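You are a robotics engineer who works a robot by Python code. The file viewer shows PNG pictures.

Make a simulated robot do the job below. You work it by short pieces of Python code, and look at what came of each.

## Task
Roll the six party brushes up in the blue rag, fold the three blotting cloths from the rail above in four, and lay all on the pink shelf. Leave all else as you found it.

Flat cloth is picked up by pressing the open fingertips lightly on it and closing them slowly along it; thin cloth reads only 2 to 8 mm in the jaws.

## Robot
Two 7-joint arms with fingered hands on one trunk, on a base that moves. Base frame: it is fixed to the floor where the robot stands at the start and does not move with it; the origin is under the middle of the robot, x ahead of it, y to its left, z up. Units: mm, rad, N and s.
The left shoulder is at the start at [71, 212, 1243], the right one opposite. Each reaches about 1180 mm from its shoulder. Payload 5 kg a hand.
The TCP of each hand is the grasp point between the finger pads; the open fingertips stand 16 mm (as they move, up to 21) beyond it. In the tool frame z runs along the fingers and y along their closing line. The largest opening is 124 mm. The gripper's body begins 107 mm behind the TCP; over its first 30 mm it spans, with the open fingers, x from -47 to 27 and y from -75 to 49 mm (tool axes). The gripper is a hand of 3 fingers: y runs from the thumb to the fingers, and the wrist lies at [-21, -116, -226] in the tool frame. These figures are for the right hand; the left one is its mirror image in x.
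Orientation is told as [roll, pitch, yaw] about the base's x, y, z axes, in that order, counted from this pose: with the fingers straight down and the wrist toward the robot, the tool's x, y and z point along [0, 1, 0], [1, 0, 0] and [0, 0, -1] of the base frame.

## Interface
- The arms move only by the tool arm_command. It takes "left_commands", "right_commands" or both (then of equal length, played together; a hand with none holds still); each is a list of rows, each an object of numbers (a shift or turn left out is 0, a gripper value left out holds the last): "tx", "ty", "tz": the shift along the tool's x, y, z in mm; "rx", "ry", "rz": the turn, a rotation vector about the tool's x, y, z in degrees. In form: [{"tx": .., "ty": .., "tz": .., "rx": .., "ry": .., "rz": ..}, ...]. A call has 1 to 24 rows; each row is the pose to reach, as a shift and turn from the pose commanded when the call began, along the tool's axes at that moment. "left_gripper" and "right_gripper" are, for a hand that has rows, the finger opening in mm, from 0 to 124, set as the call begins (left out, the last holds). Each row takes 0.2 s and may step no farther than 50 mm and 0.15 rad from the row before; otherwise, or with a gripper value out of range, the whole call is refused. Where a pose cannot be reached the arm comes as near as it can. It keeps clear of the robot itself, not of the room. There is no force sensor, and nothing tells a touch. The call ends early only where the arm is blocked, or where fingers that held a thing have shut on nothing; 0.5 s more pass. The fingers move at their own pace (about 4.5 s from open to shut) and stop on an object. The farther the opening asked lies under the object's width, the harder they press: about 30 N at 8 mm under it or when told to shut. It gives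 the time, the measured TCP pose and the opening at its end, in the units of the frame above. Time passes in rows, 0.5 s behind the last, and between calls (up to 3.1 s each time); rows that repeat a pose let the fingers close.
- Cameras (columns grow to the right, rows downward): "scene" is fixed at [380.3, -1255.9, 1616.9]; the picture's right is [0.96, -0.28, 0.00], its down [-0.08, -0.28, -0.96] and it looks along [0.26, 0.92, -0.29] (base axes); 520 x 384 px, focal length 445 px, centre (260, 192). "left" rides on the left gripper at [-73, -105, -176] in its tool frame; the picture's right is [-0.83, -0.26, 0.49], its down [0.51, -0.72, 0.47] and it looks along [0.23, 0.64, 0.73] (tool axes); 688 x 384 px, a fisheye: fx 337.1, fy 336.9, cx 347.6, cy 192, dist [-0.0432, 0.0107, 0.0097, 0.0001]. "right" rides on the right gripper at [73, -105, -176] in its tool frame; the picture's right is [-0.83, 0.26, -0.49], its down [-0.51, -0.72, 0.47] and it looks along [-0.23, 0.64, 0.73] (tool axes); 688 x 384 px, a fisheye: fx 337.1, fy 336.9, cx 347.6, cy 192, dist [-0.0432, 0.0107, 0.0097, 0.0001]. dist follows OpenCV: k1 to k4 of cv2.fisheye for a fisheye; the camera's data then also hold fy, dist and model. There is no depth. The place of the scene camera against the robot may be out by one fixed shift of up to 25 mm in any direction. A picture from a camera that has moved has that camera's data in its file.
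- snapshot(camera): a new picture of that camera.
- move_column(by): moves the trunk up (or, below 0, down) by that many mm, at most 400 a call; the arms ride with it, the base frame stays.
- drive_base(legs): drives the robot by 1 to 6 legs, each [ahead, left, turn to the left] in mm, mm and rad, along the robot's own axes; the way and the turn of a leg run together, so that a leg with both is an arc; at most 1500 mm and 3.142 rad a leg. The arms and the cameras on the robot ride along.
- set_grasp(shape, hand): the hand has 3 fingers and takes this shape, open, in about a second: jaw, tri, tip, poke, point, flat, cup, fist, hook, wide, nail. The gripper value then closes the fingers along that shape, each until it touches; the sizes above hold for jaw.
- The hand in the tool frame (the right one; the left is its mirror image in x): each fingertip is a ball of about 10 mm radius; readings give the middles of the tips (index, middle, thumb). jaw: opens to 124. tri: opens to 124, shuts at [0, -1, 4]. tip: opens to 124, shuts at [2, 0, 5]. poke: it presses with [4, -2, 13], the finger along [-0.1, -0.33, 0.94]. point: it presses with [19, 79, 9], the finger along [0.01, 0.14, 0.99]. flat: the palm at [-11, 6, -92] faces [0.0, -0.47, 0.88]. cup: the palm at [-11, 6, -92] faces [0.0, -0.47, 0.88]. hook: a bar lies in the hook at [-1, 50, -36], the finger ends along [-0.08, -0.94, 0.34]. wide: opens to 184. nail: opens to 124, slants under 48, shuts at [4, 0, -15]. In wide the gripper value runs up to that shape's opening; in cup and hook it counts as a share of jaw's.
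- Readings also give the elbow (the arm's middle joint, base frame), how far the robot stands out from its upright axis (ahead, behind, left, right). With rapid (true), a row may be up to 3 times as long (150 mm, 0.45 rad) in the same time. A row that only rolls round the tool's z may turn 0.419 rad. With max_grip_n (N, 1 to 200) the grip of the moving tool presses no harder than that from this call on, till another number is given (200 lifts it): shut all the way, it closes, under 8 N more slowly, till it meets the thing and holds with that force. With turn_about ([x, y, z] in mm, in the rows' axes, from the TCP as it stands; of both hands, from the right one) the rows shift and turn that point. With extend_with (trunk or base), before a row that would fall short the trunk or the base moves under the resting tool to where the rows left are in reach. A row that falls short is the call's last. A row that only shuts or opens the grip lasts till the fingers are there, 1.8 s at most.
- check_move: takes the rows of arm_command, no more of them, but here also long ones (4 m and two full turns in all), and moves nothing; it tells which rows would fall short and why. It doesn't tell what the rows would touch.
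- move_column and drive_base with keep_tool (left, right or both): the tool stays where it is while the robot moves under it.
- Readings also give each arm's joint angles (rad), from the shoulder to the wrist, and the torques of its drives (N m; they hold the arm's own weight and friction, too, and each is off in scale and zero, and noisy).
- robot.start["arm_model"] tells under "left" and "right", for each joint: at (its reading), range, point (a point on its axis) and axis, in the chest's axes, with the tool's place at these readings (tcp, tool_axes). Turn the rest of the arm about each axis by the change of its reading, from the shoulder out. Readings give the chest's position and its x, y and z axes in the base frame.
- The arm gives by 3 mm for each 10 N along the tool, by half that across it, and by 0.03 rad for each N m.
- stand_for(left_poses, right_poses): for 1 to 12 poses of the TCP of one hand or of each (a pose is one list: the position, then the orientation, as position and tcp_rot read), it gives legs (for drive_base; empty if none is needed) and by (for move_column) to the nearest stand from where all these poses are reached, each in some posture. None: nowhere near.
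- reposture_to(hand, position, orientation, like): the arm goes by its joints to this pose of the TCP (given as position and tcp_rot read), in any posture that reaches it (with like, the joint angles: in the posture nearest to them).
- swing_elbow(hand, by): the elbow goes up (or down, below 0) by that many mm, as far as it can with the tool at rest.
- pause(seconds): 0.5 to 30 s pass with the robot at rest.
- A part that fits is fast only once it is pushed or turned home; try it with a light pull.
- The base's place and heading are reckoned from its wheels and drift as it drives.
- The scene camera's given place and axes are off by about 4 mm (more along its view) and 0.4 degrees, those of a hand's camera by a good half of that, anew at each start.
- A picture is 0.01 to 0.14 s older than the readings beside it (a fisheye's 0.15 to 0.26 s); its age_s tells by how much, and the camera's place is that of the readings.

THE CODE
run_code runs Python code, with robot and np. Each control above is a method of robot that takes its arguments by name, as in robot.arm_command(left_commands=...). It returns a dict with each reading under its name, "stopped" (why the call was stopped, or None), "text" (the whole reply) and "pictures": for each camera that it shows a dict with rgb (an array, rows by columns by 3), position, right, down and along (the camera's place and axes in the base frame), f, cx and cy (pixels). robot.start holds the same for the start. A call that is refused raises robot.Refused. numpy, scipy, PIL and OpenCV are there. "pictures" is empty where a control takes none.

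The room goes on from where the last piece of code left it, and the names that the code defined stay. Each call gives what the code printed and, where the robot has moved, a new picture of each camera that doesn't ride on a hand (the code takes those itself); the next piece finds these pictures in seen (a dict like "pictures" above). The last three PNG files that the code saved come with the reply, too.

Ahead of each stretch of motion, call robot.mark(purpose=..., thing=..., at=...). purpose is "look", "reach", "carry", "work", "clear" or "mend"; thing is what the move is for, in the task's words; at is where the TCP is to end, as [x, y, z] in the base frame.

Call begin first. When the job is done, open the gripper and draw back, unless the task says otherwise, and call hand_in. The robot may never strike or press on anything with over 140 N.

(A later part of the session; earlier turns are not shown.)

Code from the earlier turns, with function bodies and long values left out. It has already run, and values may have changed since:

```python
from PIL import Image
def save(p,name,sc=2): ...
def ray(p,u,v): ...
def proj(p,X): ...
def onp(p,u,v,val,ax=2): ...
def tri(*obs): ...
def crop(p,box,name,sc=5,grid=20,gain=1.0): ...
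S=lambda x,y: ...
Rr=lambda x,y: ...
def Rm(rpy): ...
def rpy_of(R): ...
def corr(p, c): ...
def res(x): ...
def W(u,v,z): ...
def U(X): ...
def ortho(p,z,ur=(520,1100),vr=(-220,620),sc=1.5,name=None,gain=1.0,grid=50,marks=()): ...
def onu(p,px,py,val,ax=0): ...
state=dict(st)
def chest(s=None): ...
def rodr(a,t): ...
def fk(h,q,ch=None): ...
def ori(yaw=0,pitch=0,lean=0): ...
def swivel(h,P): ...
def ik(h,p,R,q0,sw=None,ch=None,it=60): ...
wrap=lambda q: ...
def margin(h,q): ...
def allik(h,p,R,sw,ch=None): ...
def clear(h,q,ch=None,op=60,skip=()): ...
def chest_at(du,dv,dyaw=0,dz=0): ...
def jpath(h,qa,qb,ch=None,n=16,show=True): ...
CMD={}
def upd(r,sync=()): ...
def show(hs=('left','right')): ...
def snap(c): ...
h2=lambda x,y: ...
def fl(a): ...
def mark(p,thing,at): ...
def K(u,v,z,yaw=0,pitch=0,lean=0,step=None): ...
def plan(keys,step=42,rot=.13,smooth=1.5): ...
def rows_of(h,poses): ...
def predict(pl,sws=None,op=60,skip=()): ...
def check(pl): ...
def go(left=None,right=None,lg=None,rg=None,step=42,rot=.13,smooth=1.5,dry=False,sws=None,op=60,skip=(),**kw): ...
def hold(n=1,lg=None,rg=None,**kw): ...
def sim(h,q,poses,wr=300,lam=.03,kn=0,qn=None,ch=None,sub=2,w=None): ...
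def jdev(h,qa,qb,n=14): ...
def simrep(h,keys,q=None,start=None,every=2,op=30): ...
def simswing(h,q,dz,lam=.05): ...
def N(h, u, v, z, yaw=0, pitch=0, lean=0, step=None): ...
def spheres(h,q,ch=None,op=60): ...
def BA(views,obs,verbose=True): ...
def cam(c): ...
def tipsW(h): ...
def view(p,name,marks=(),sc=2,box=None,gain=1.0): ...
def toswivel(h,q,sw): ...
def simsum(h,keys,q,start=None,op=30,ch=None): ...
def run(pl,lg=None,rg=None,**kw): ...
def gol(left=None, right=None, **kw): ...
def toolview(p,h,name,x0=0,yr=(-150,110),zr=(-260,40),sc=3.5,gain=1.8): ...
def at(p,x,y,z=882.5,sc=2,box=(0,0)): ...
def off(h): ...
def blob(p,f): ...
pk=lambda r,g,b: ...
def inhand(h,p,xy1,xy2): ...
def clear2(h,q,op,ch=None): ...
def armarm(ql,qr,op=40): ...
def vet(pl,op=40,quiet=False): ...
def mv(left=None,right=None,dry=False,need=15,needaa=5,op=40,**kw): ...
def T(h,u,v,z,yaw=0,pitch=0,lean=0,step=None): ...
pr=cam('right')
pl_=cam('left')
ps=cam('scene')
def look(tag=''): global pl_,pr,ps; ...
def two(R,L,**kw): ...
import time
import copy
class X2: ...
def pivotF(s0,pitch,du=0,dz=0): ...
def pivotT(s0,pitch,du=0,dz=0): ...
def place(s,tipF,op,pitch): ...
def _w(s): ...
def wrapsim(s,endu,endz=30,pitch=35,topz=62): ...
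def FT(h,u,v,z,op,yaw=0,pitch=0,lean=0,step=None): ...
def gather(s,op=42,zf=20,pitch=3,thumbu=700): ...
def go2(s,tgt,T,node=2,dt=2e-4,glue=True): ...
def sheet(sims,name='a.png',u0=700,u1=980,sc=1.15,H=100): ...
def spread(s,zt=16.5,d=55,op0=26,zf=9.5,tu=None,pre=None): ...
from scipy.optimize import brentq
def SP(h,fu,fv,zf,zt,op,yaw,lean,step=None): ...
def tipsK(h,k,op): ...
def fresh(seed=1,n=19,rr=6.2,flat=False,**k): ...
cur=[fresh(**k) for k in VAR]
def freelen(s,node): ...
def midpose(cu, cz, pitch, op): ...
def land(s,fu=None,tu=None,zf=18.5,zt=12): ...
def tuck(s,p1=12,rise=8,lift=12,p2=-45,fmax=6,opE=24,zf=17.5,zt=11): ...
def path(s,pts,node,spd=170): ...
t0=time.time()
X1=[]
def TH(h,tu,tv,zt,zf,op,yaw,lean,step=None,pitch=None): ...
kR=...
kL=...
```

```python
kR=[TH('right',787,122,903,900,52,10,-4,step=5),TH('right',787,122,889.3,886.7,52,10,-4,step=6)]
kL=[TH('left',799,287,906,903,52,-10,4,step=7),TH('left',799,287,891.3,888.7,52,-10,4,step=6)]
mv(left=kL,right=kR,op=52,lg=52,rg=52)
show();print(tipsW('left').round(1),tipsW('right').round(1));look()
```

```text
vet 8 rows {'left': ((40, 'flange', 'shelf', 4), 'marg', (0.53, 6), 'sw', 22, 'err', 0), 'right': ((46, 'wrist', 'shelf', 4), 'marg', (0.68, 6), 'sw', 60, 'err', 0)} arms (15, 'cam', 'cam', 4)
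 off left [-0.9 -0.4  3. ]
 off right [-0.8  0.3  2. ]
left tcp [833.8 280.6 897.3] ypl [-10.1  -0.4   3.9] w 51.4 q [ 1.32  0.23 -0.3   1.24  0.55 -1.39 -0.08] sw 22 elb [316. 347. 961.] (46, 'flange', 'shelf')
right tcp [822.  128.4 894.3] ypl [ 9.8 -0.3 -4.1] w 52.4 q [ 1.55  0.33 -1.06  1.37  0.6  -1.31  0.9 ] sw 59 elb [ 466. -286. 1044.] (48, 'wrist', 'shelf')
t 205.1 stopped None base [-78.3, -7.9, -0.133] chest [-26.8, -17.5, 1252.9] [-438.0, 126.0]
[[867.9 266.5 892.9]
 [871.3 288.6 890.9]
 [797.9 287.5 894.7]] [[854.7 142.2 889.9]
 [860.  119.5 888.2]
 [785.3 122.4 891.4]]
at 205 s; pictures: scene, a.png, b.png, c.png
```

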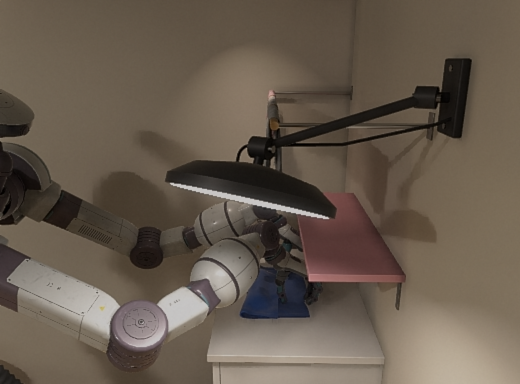

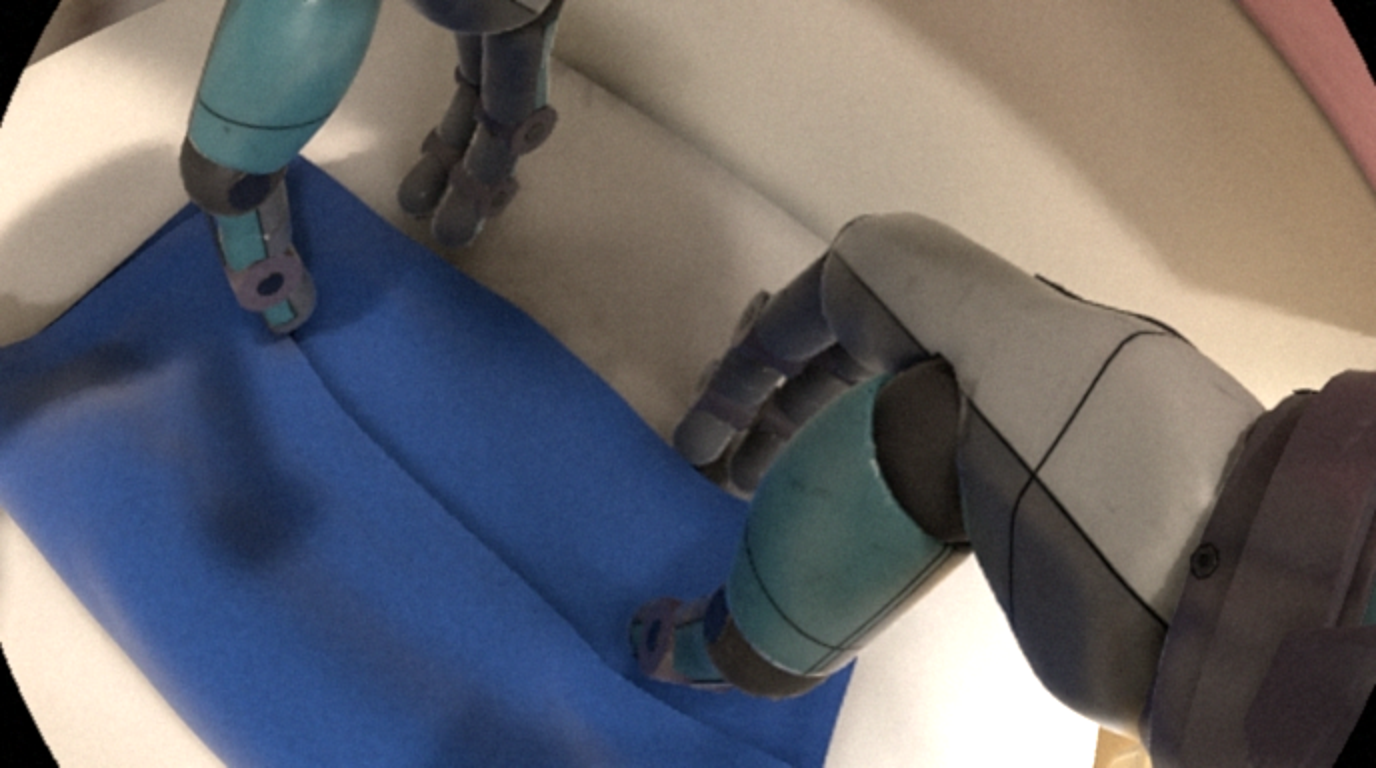

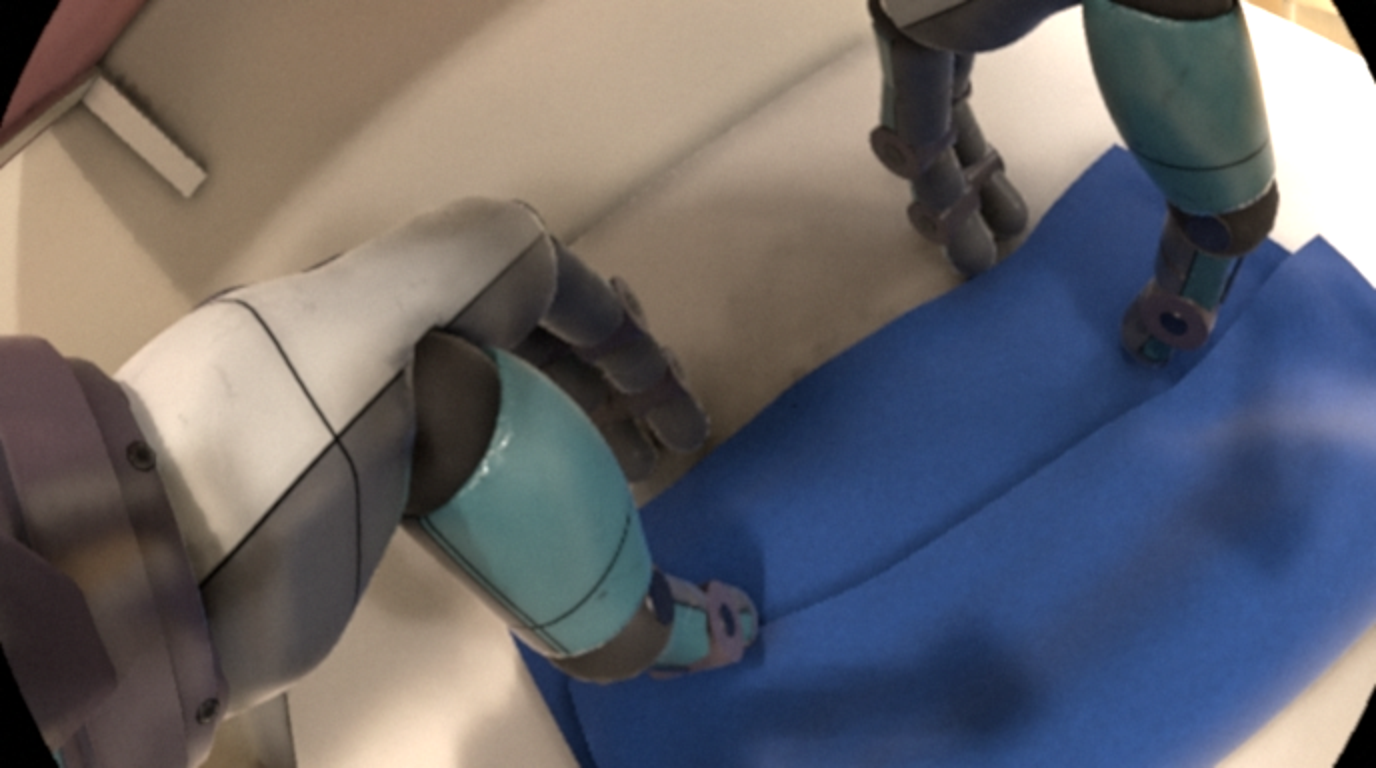

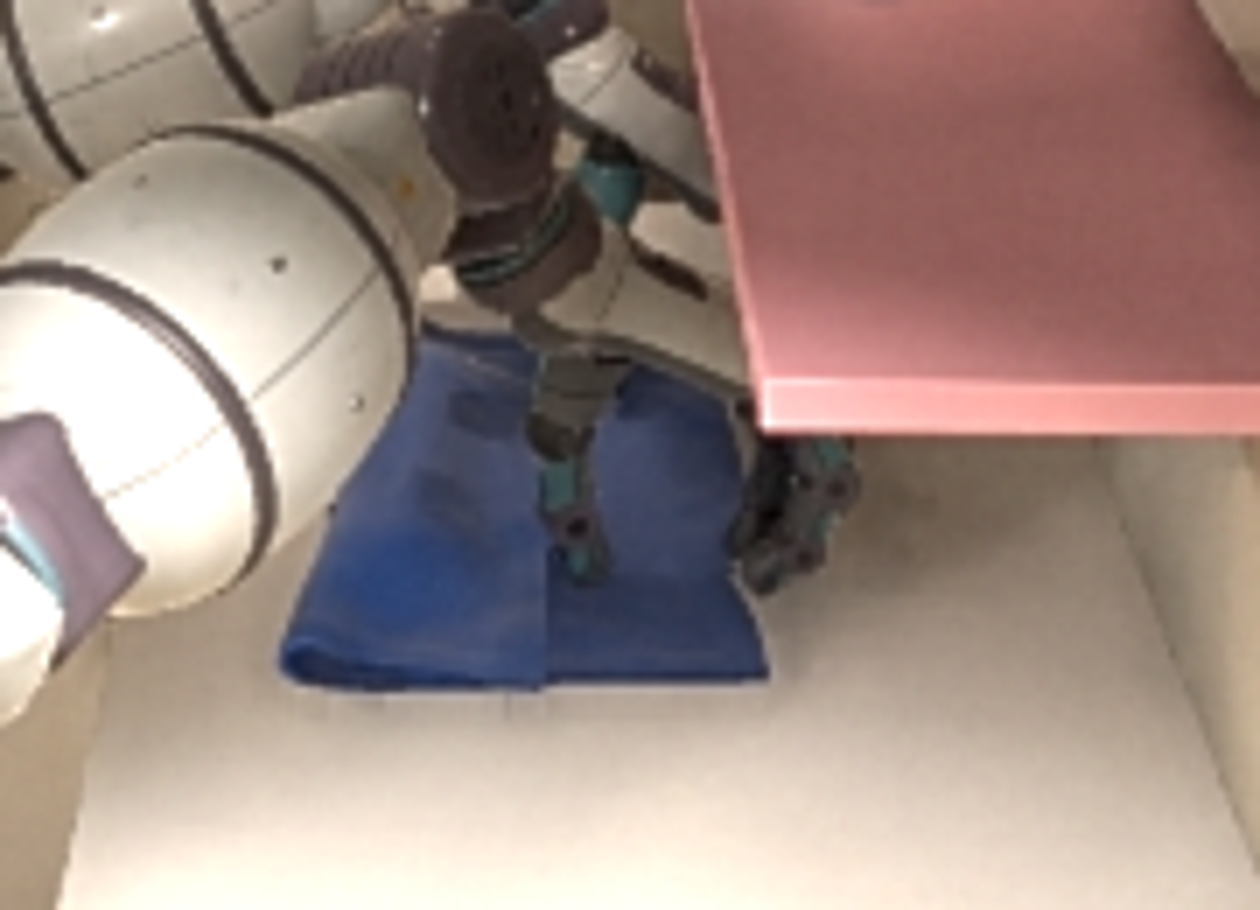

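```python
def shift(h,du=0,dv=0,dz=0,ty=0,step=None,base=None):
    p,R=(base or CMD[h])[:2];return (p+W(du,dv,dz)+R[:,1]*ty,R,step)
pl=plan({'left':[shift('left',dz=.8,ty=-22,step=2.5)],'right':[shift('right',dz=.3,ty=-22,step=2.5)]},smooth=.5)
for h in pl: pl[h]+= [pl[h][-1]]*3
vet(pl,30);mark('reach','blue rag',U(pl['right'][-1][0]))
run(pl,lg=0,rg=0,max_grip_n=20)
show();print(state['left_fingertips'],state['right_fingertips']);look()
```

```text
vet 13 rows {'left': ((49, 'flange', 'shelf', 0), 'marg', (0.6, 6), 'sw', 22, 'err', 0), 'right': ((49, 'wrist', 'shelf', 0), 'marg', (0.67, 6), 'sw', 59, 'err', 0)} arms (16, 'cam', 'cam', 0)
 off left [-0.9 -0.1  3.3]
 off right [-0.8  0.4  2.3]
left tcp [812.2 284.6 898.5] ypl [-10.1  -0.3   3.9] w 0.0 q [ 1.28  0.25 -0.29  1.33  0.55 -1.42 -0.06] sw 22 elb [301. 355. 947.] (63, 'flange', 'shelf')
right tcp [800.3 124.6 895. ] ypl [ 9.8 -0.2 -4.2] w 0.0 q [ 1.53  0.36 -1.06  1.45  0.59 -1.34  0.93] sw 59 elb [ 461. -299. 1036.] (60, 'knuckle', 'table')
t 208.1 stopped None base [-78.3, -7.9, -0.133] chest [-26.8, -17.4, 1252.8] [-438.0, 126.0]
[[-9.2, 6.3, 6.1], [15.7, 3.9, 6.0], [-1.2, -13.8, 3.9]] [[15.1, 3.3, 4.8], [-15.0, 2.1, 4.0], [2.0, -14.0, 4.6]]
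at 208 s; pictures: scene, a.png, b.png, c.png
```

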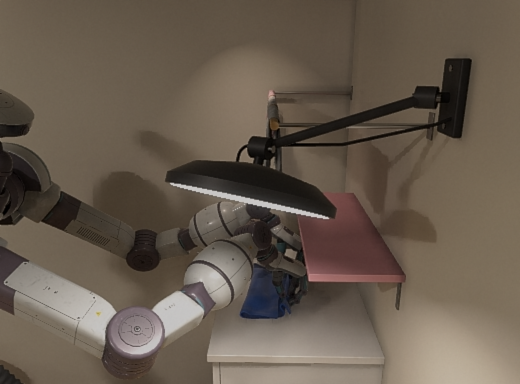

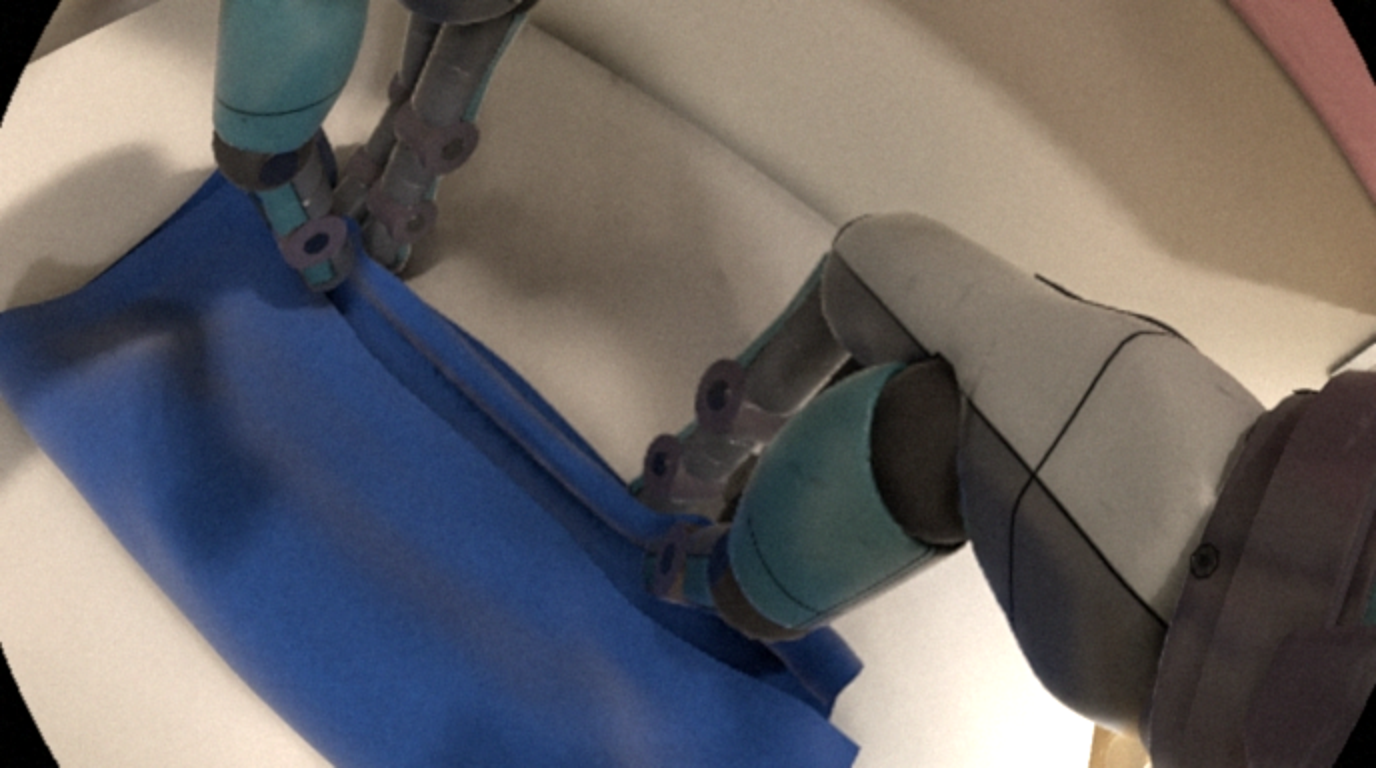

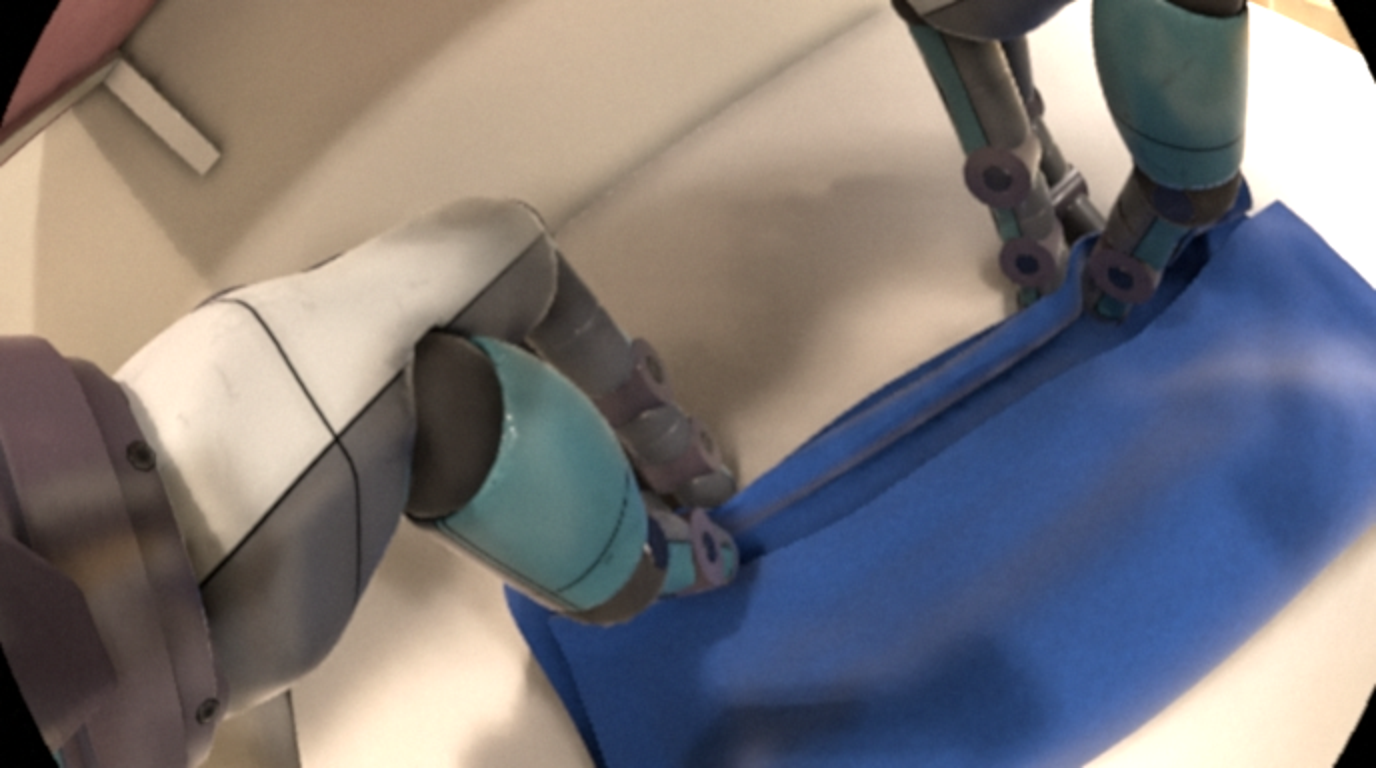

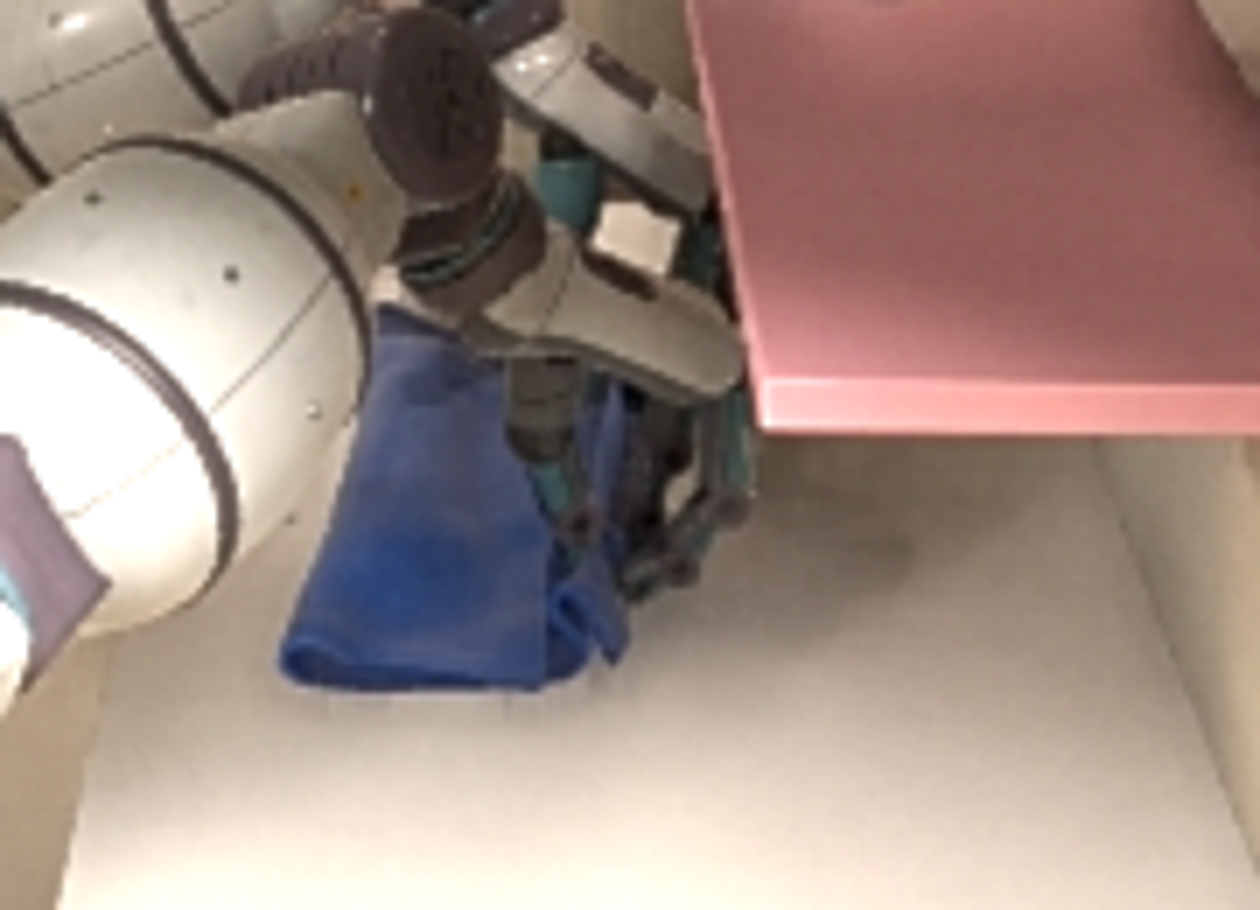

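```python
mark('work','blue rag',(795,126,975))
mv(right=[K(800,125,925,10,6,-4,step=10),K(796,126,972,10,18,-4,step=12)],left=[K(808,284,927,-10,6,4,step=10),K(798,283,974,-10,18,4,step=12)],op=10)
show();print(state['left_fingertips'],state['right_fingertips']);look()
```

```text
vet 9 rows {'left': ((25, 'palm', 'shelf', 7), 'marg', (0.6, 6), 'sw', 20, 'err', 0), 'right': ((27, 'palm', 'shelf', 8), 'marg', (0.67, 6), 'sw', 61, 'err', 0)} arms (23, 'cam', 'cam', 0)
left tcp [797.6 282.9 974.1] ypl [-10.   17.9   3.9] w 0.0 q [ 1.16  0.29 -0.2   1.61  0.57 -1.27 -0.04] sw 20 elb [257. 368. 910.] (25, 'palm', 'shelf')
right tcp [795.7 126.1 972.4] ypl [ 9.9 18.1 -4. ] w 0.0 q [ 1.52  0.44 -1.07  1.69  0.32 -1.3   1.07] sw 61 elb [ 454. -334. 1037.] (28, 'palm', 'shelf')
t 210.9 stopped None base [-78.3, -7.9, -0.133] chest [-25.7, -17.2, 1252.3] [-438.0, 126.0]
[[-10.5, 5.4, 5.8], [15.7, 3.9, 6.0], [-1.2, -13.8, 3.9]] [[4.6, 4.0, 4.5], [-16.5, 3.0, 4.0], [-2.9, -14.2, 4.3]]
at 211 s; pictures: scene, a.png, b.png, c.png
```

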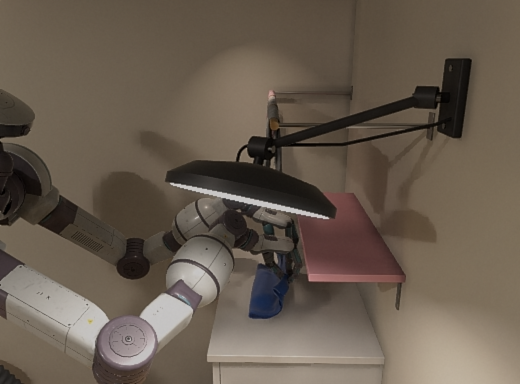

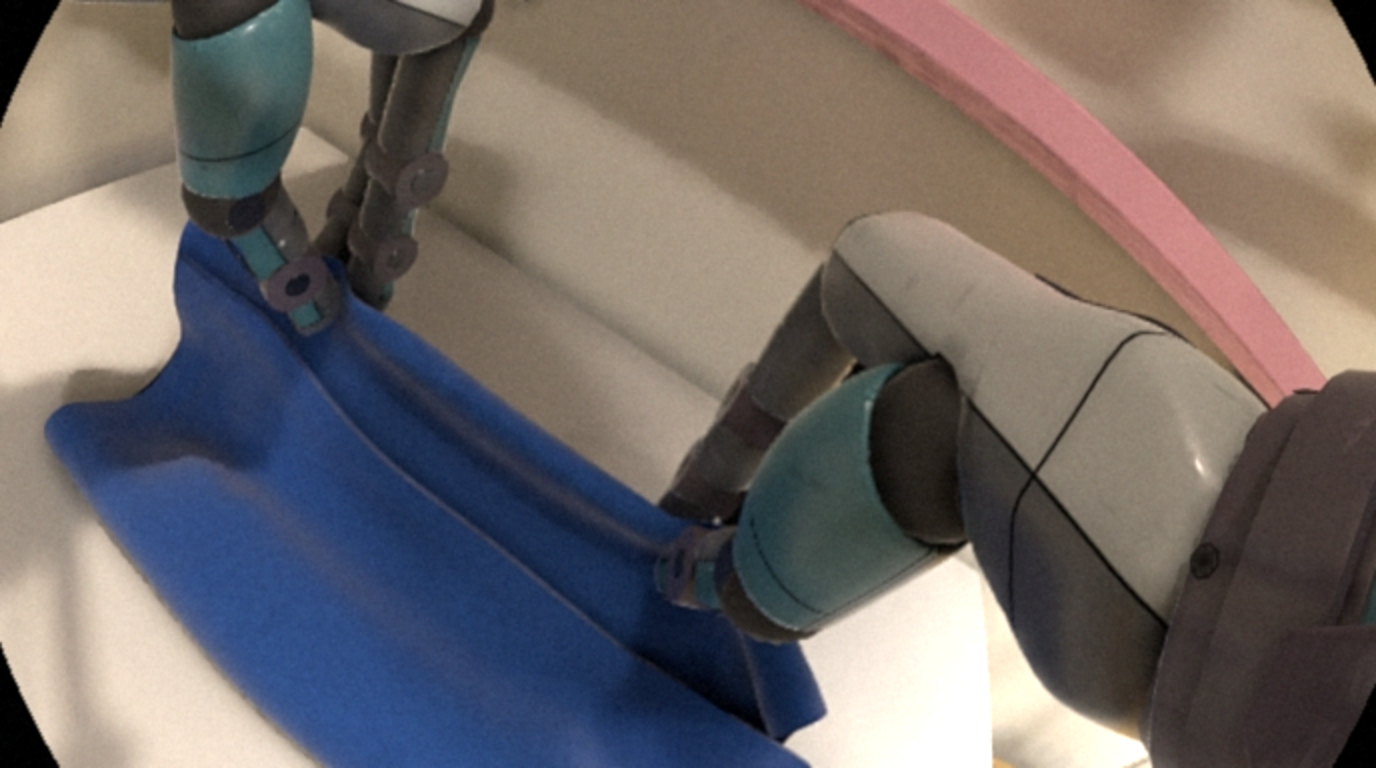

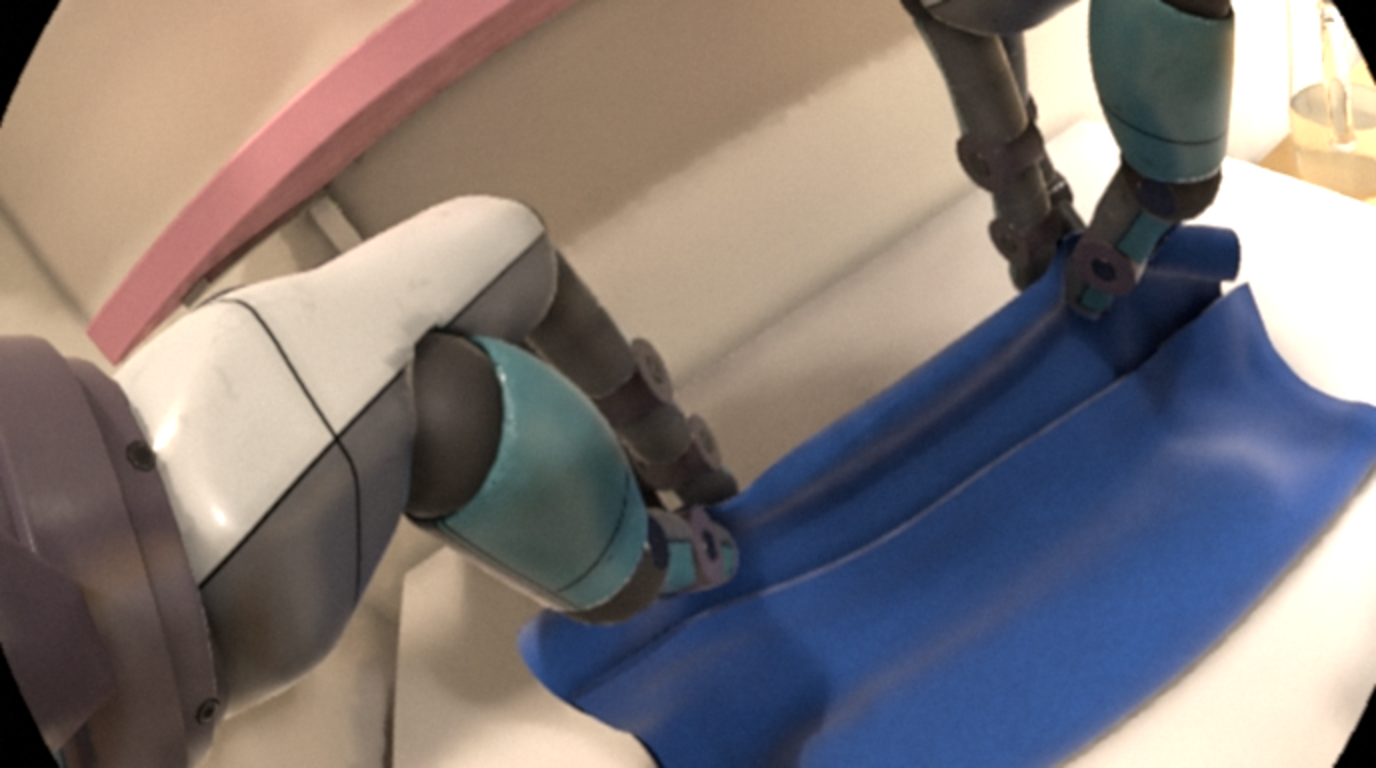

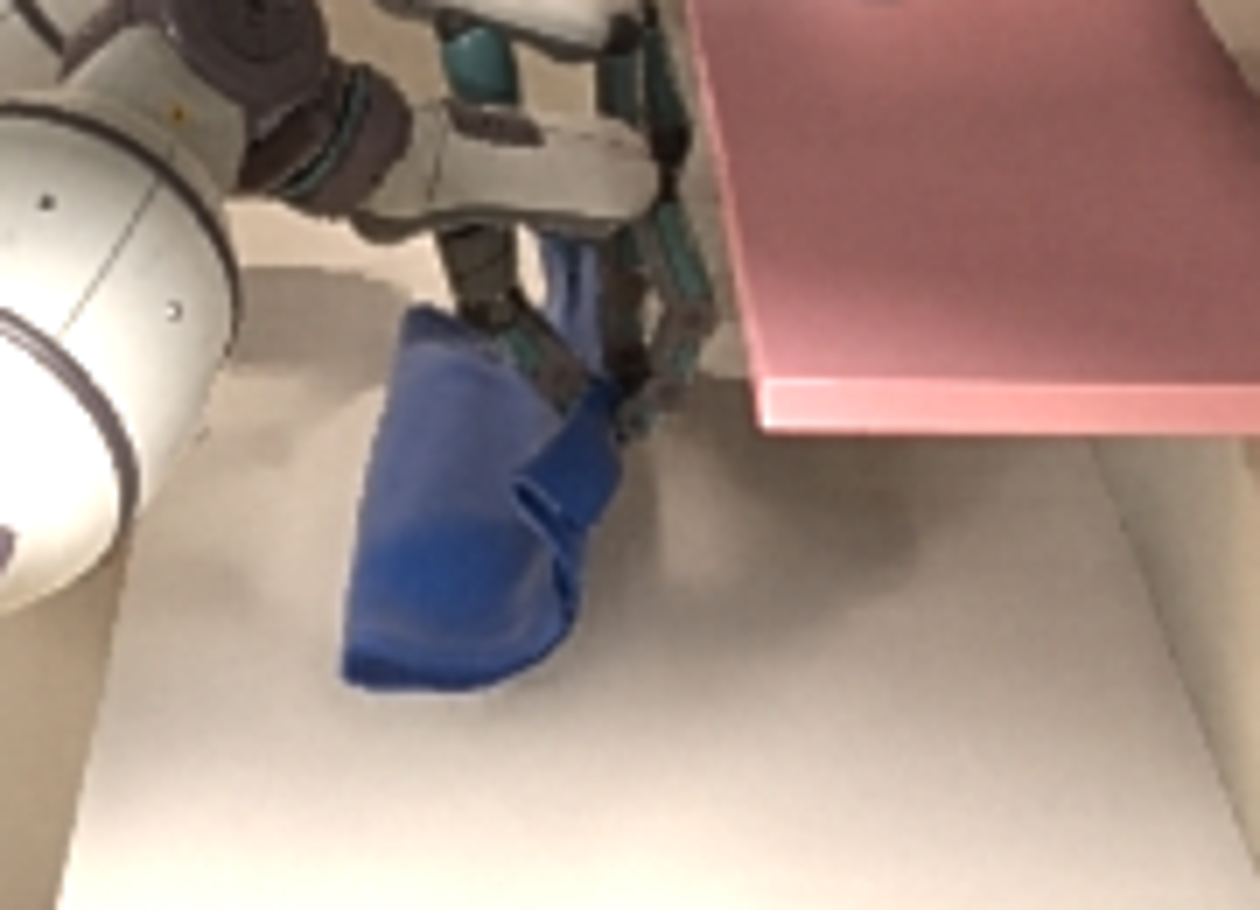

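```python
def xsec(tag=''):
    a=ortho(pr,892,ur=(600,860),vr=(20,400),sc=2,name='a.png',gain=1.7);b=ortho(pl_,892,ur=(600,860),vr=(20,400),sc=2,name='b.png',gain=1.7)
    I=Image.new('RGB',(1520,520));I.paste(Image.open('b.png'),(0,0));I.paste(Image.open('a.png'),(760,0));I.save('d.png')
mv(right=[K(792,126,994,10,24,-4,step=7)],left=[K(793,283,996,-10,24,4,step=7)],op=10)
show();look()
```

```text
vet 5 rows {'left': ((25, 'palm', 'shelf', 0), 'marg', (0.69, 2), 'sw', 19, 'err', 0), 'right': ((27, 'palm', 'shelf', 0), 'marg', (0.71, 6), 'sw', 61, 'err', 0)} arms (36, 'cam', 'cam', 0)
left tcp [793.  283.1 995.8] ypl [-9.8 23.8  4.1] w 0.0 q [ 1.12  0.29 -0.17  1.67  0.58 -1.2  -0.05] sw 19 elb [244. 368. 899.] (31, 'palm', 'shelf')
right tcp [792.2 125.9 993.9] ypl [ 9.6 23.9 -4.3] w 0.0 q [ 1.52  0.46 -1.08  1.75  0.23 -1.29  1.12] sw 61 elb [ 452. -344. 1036.] (32, 'palm', 'shelf')
t 212.6 stopped None base [-78.3, -7.9, -0.133] chest [-25.5, -17.4, 1251.8] [-438.0, 126.0]
at 213 s; pictures: scene, a.png, b.png, c.png
```

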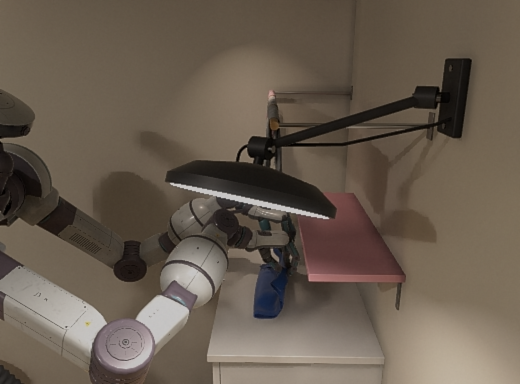

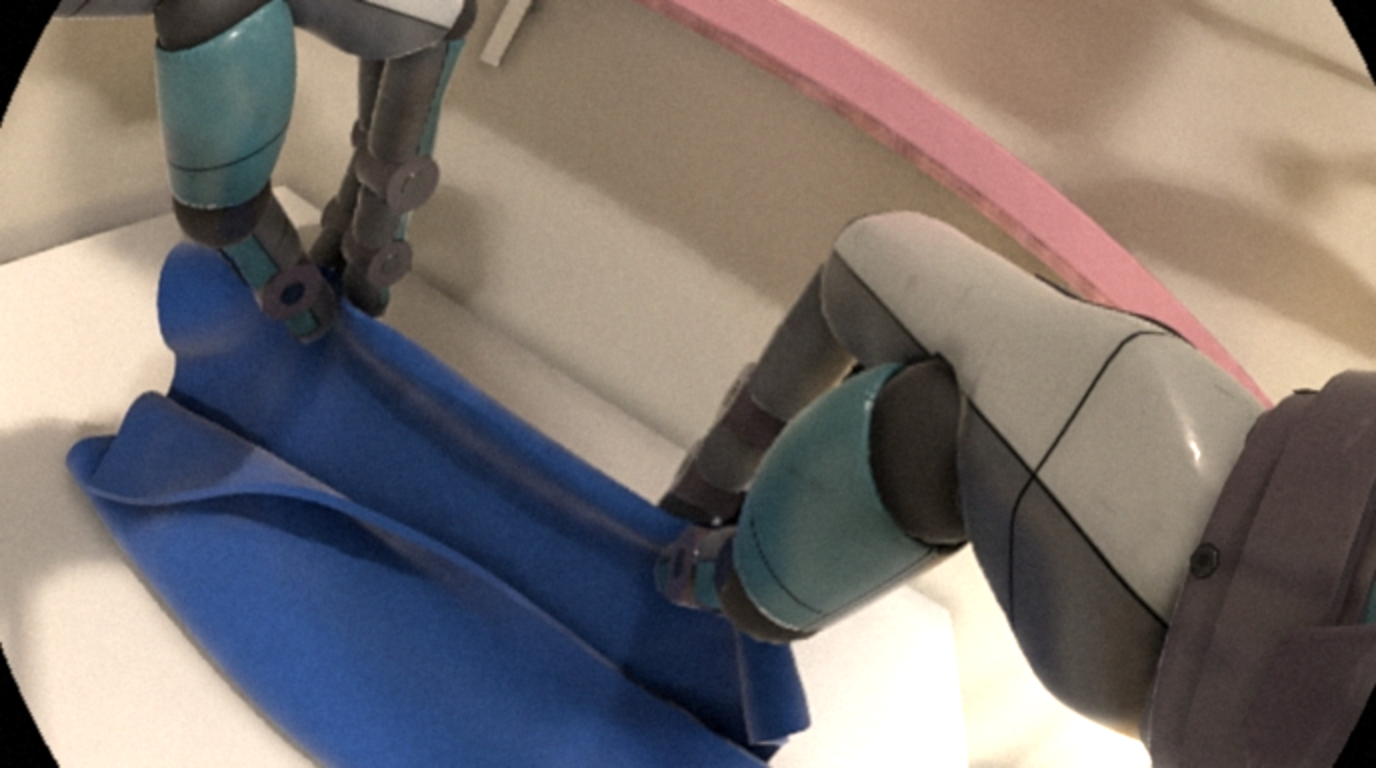

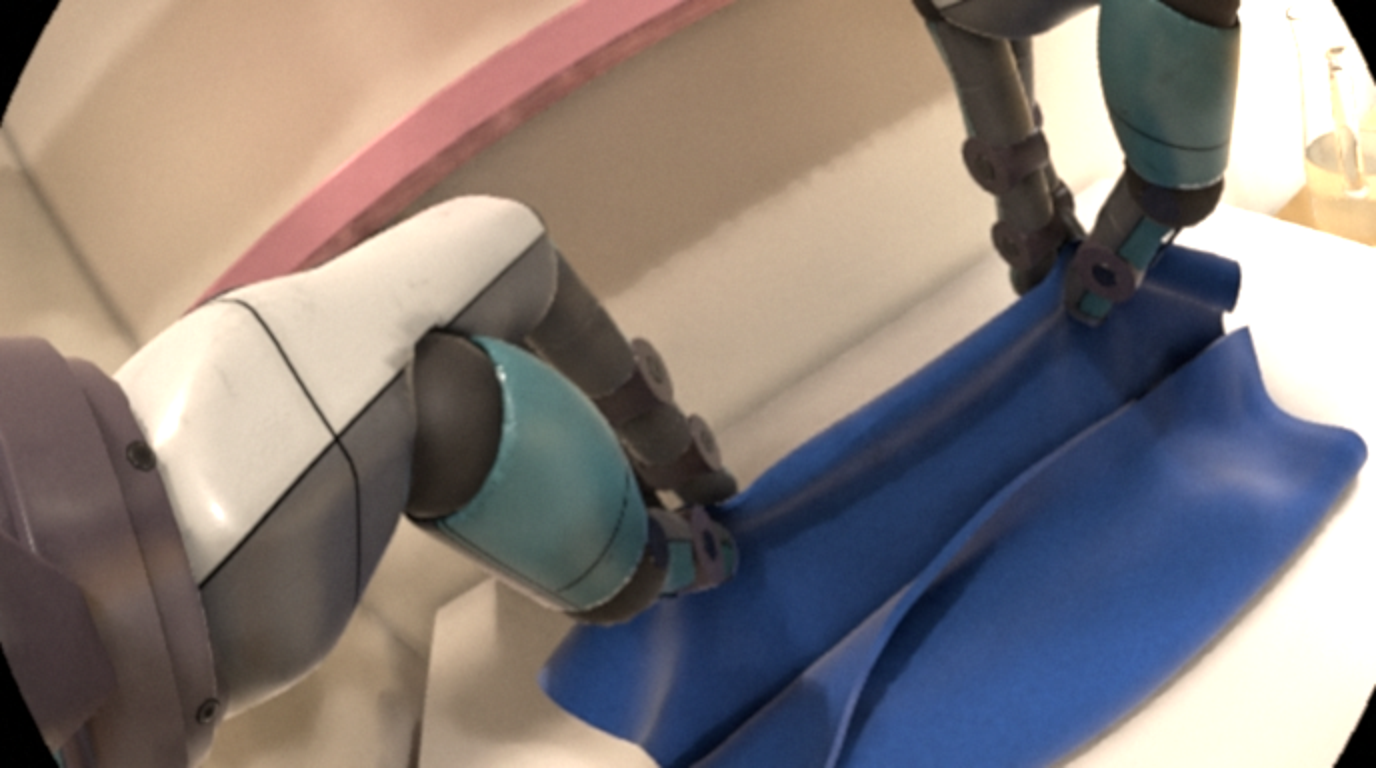

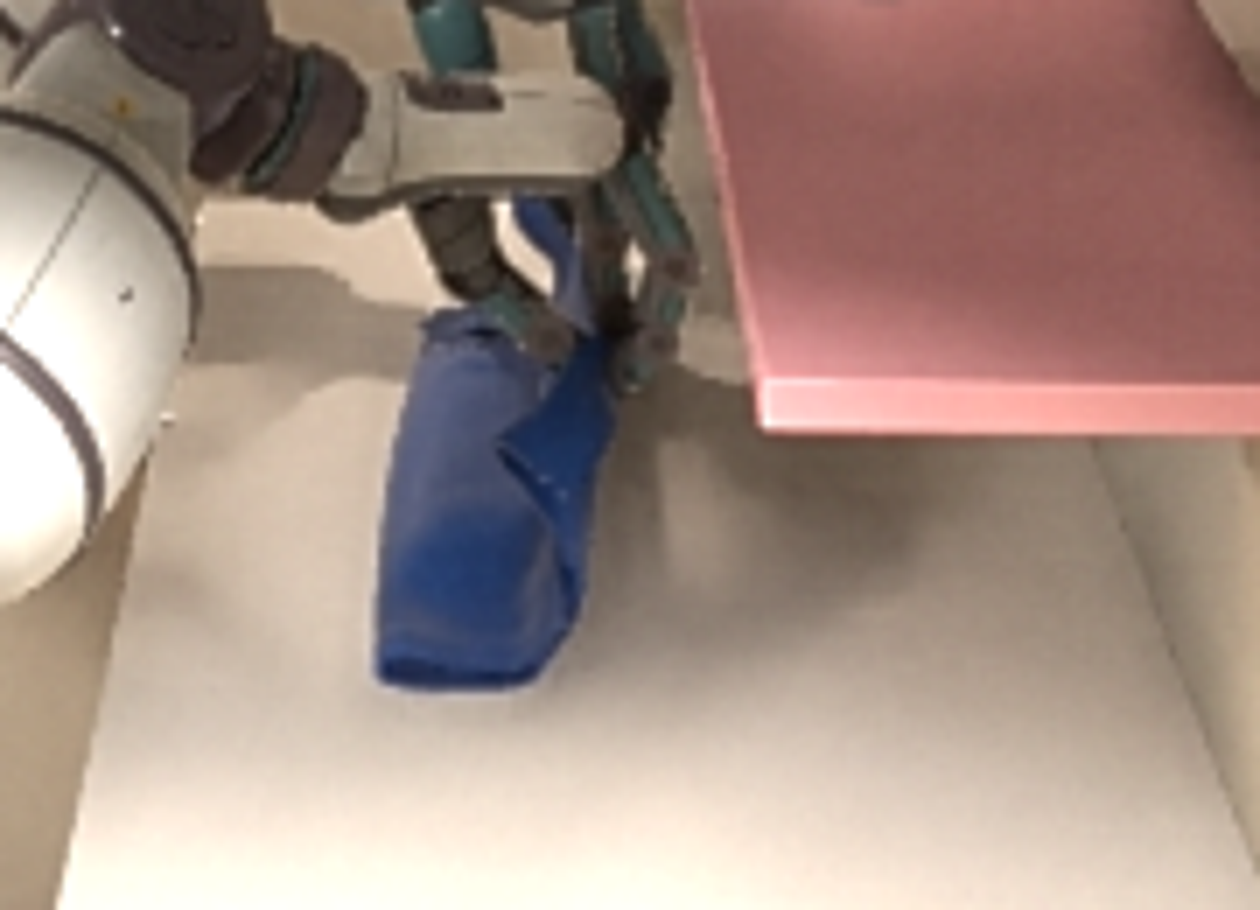

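```python
def onv(p,x,y,v):
    o=U(p['position']);d=U(ray(p,x,y)) if np.ndim(ray(p,x,y))==1 else U(ray(p,x,y)[1]);return (o+d*(v-o[1])/d[1]).round(1)
for xy in [(380,640),(385,560),(395,480),(410,400),(580,600),(540,675)]:
    print(xy,at(ps,*xy,890,sc=7,box=(200,220)))
print(U(pr['position']),U(pl_['position']))
```

```text
(380, 640) [698.6  57.5 890. ]
(385, 560) [698.8 121.5 890. ]
(395, 480) [701.3 191.8 890. ]
(410, 400) [706.6 269.4 890. ]
(580, 600) [782.7  90.1 890. ]
(540, 675) [764.6  32.4 890. ]
[ 616.26021184  156.16132866 1120.69473792] [ 615.08115359  252.93656038 1117.1840553 ]
at 213 s; pictures: none, as the robot has not moved
```

```python
for nm,p,pts in [('R',pr,[(200,620),(260,715),(130,520)]),('L',pl_,[(1100,715),(1250,600),(1350,480)])]:
    for xy in pts: print(nm,'fold',at(p,*xy,888))
for nm,p,pts in [('R',pr,[(350,500),(480,570),(620,670)]),('L',pl_,[(900,595),(1020,480),(1140,395)])]:
    for xy in pts: print(nm,'edge',[onu(p,*h2(*xy),u) for u in (755,770,782)])
view(ps,'c.png',sc=14,box=(235,255,310,325),gain=2.2)
```

```text
R fold [710.9 257.9 888. ]
R fold [697.7 216.6 888. ]
R fold [719.8 311.5 888. ]
L fold [703.7 201.1 888. ]
L fold [696.8 130.3 888. ]
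L fold [697.5  57.3 888. ]
R edge [array([755. , 226.3, 952.7]), array([770. , 233.9, 934.5]), array([782. , 239.9, 920. ])]
R edge [array([755. , 176.6, 963.1]), array([770. , 178.8, 946.1]), array([782. , 180.6, 932.4])]
R edge [array([755. , 123.3, 958.1]), array([770. , 119.8, 940.5]), array([782. , 116.9, 926.4])]
L edge [array([755. , 238.6, 951. ]), array([770. , 237.1, 933.1]), array([782. , 235.9, 918.9])]
L edge [array([755. , 187.5, 962.7]), array([770. , 180.5, 946.2]), array([782. , 174.8, 932.9])]
L edge [array([755. , 130.7, 957.3]), array([770. , 117.6, 940.1]), array([782. , 107.2, 926.4])]
at 213 s; pictures: c.png
```

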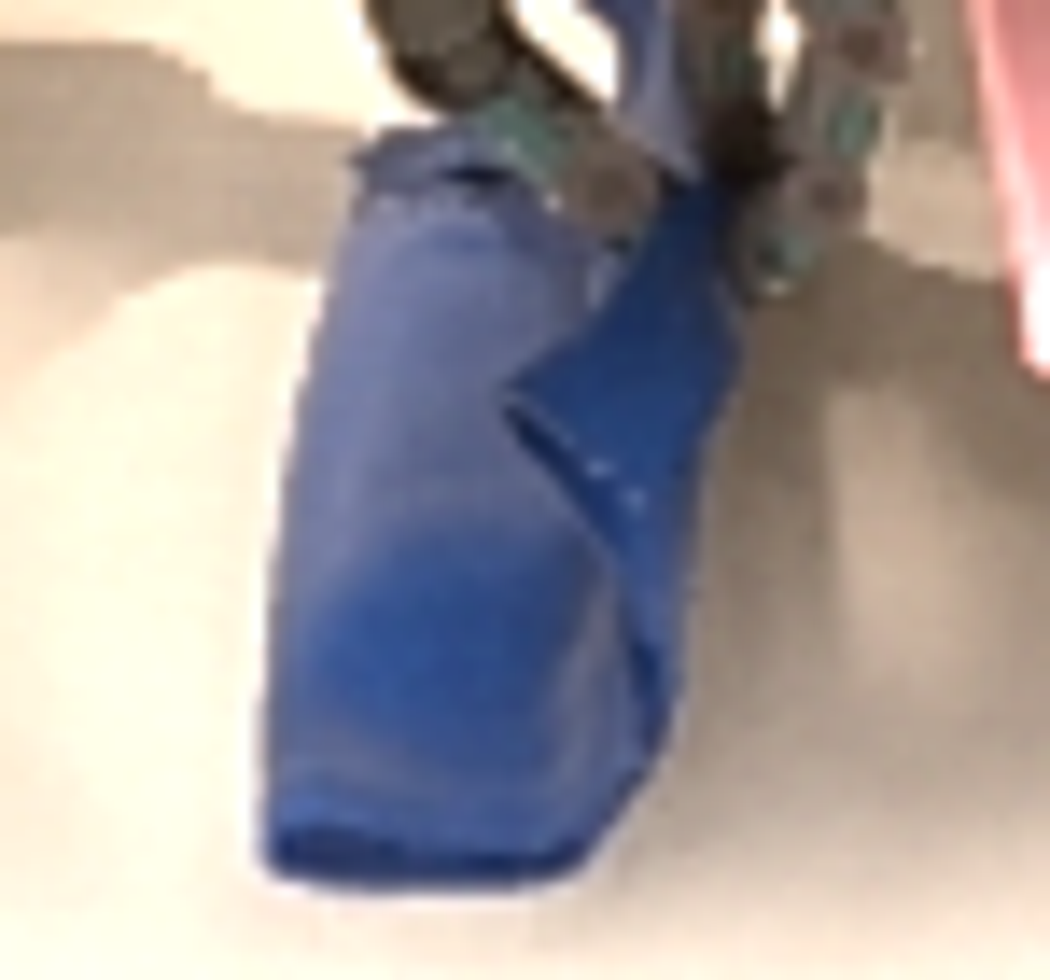

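```python
mv(right=[K(812,126,1016,10,34,-4,step=7)],left=[K(810,283,1016,-10,34,4,step=7)],op=10)
show();look()
```

```text
vet 6 rows {'left': ((21, 'knuckle', 'shelf', 5), 'marg', (0.68, 2), 'sw', 18, 'err', 0), 'right': ((20, 'knuckle', 'shelf', 5), 'marg', (0.73, 6), 'sw', 62, 'err', 0)} arms (41, 'cam', 'cam', 0)
left tcp [ 809.7  282.6 1015.9] ypl [-10.   34.2   4. ] w 0.0 q [ 1.08  0.28 -0.14  1.69  0.6  -1.02 -0.11] sw 18 elb [232. 359. 886.] (25, 'knuckle', 'shelf')
right tcp [ 812.2  126.3 1015.4] ypl [10.2 34.  -3.9] w 0.0 q [ 1.5   0.47 -1.1   1.76  0.05 -1.19  1.17] sw 62 elb [ 446. -351. 1032.] (24, 'knuckle', 'shelf')
t 214.6 stopped None base [-78.3, -7.9, -0.133] chest [-25.5, -17.3, 1252.6] [-438.0, 126.0]
at 215 s; pictures: scene, a.png, b.png, c.png
```

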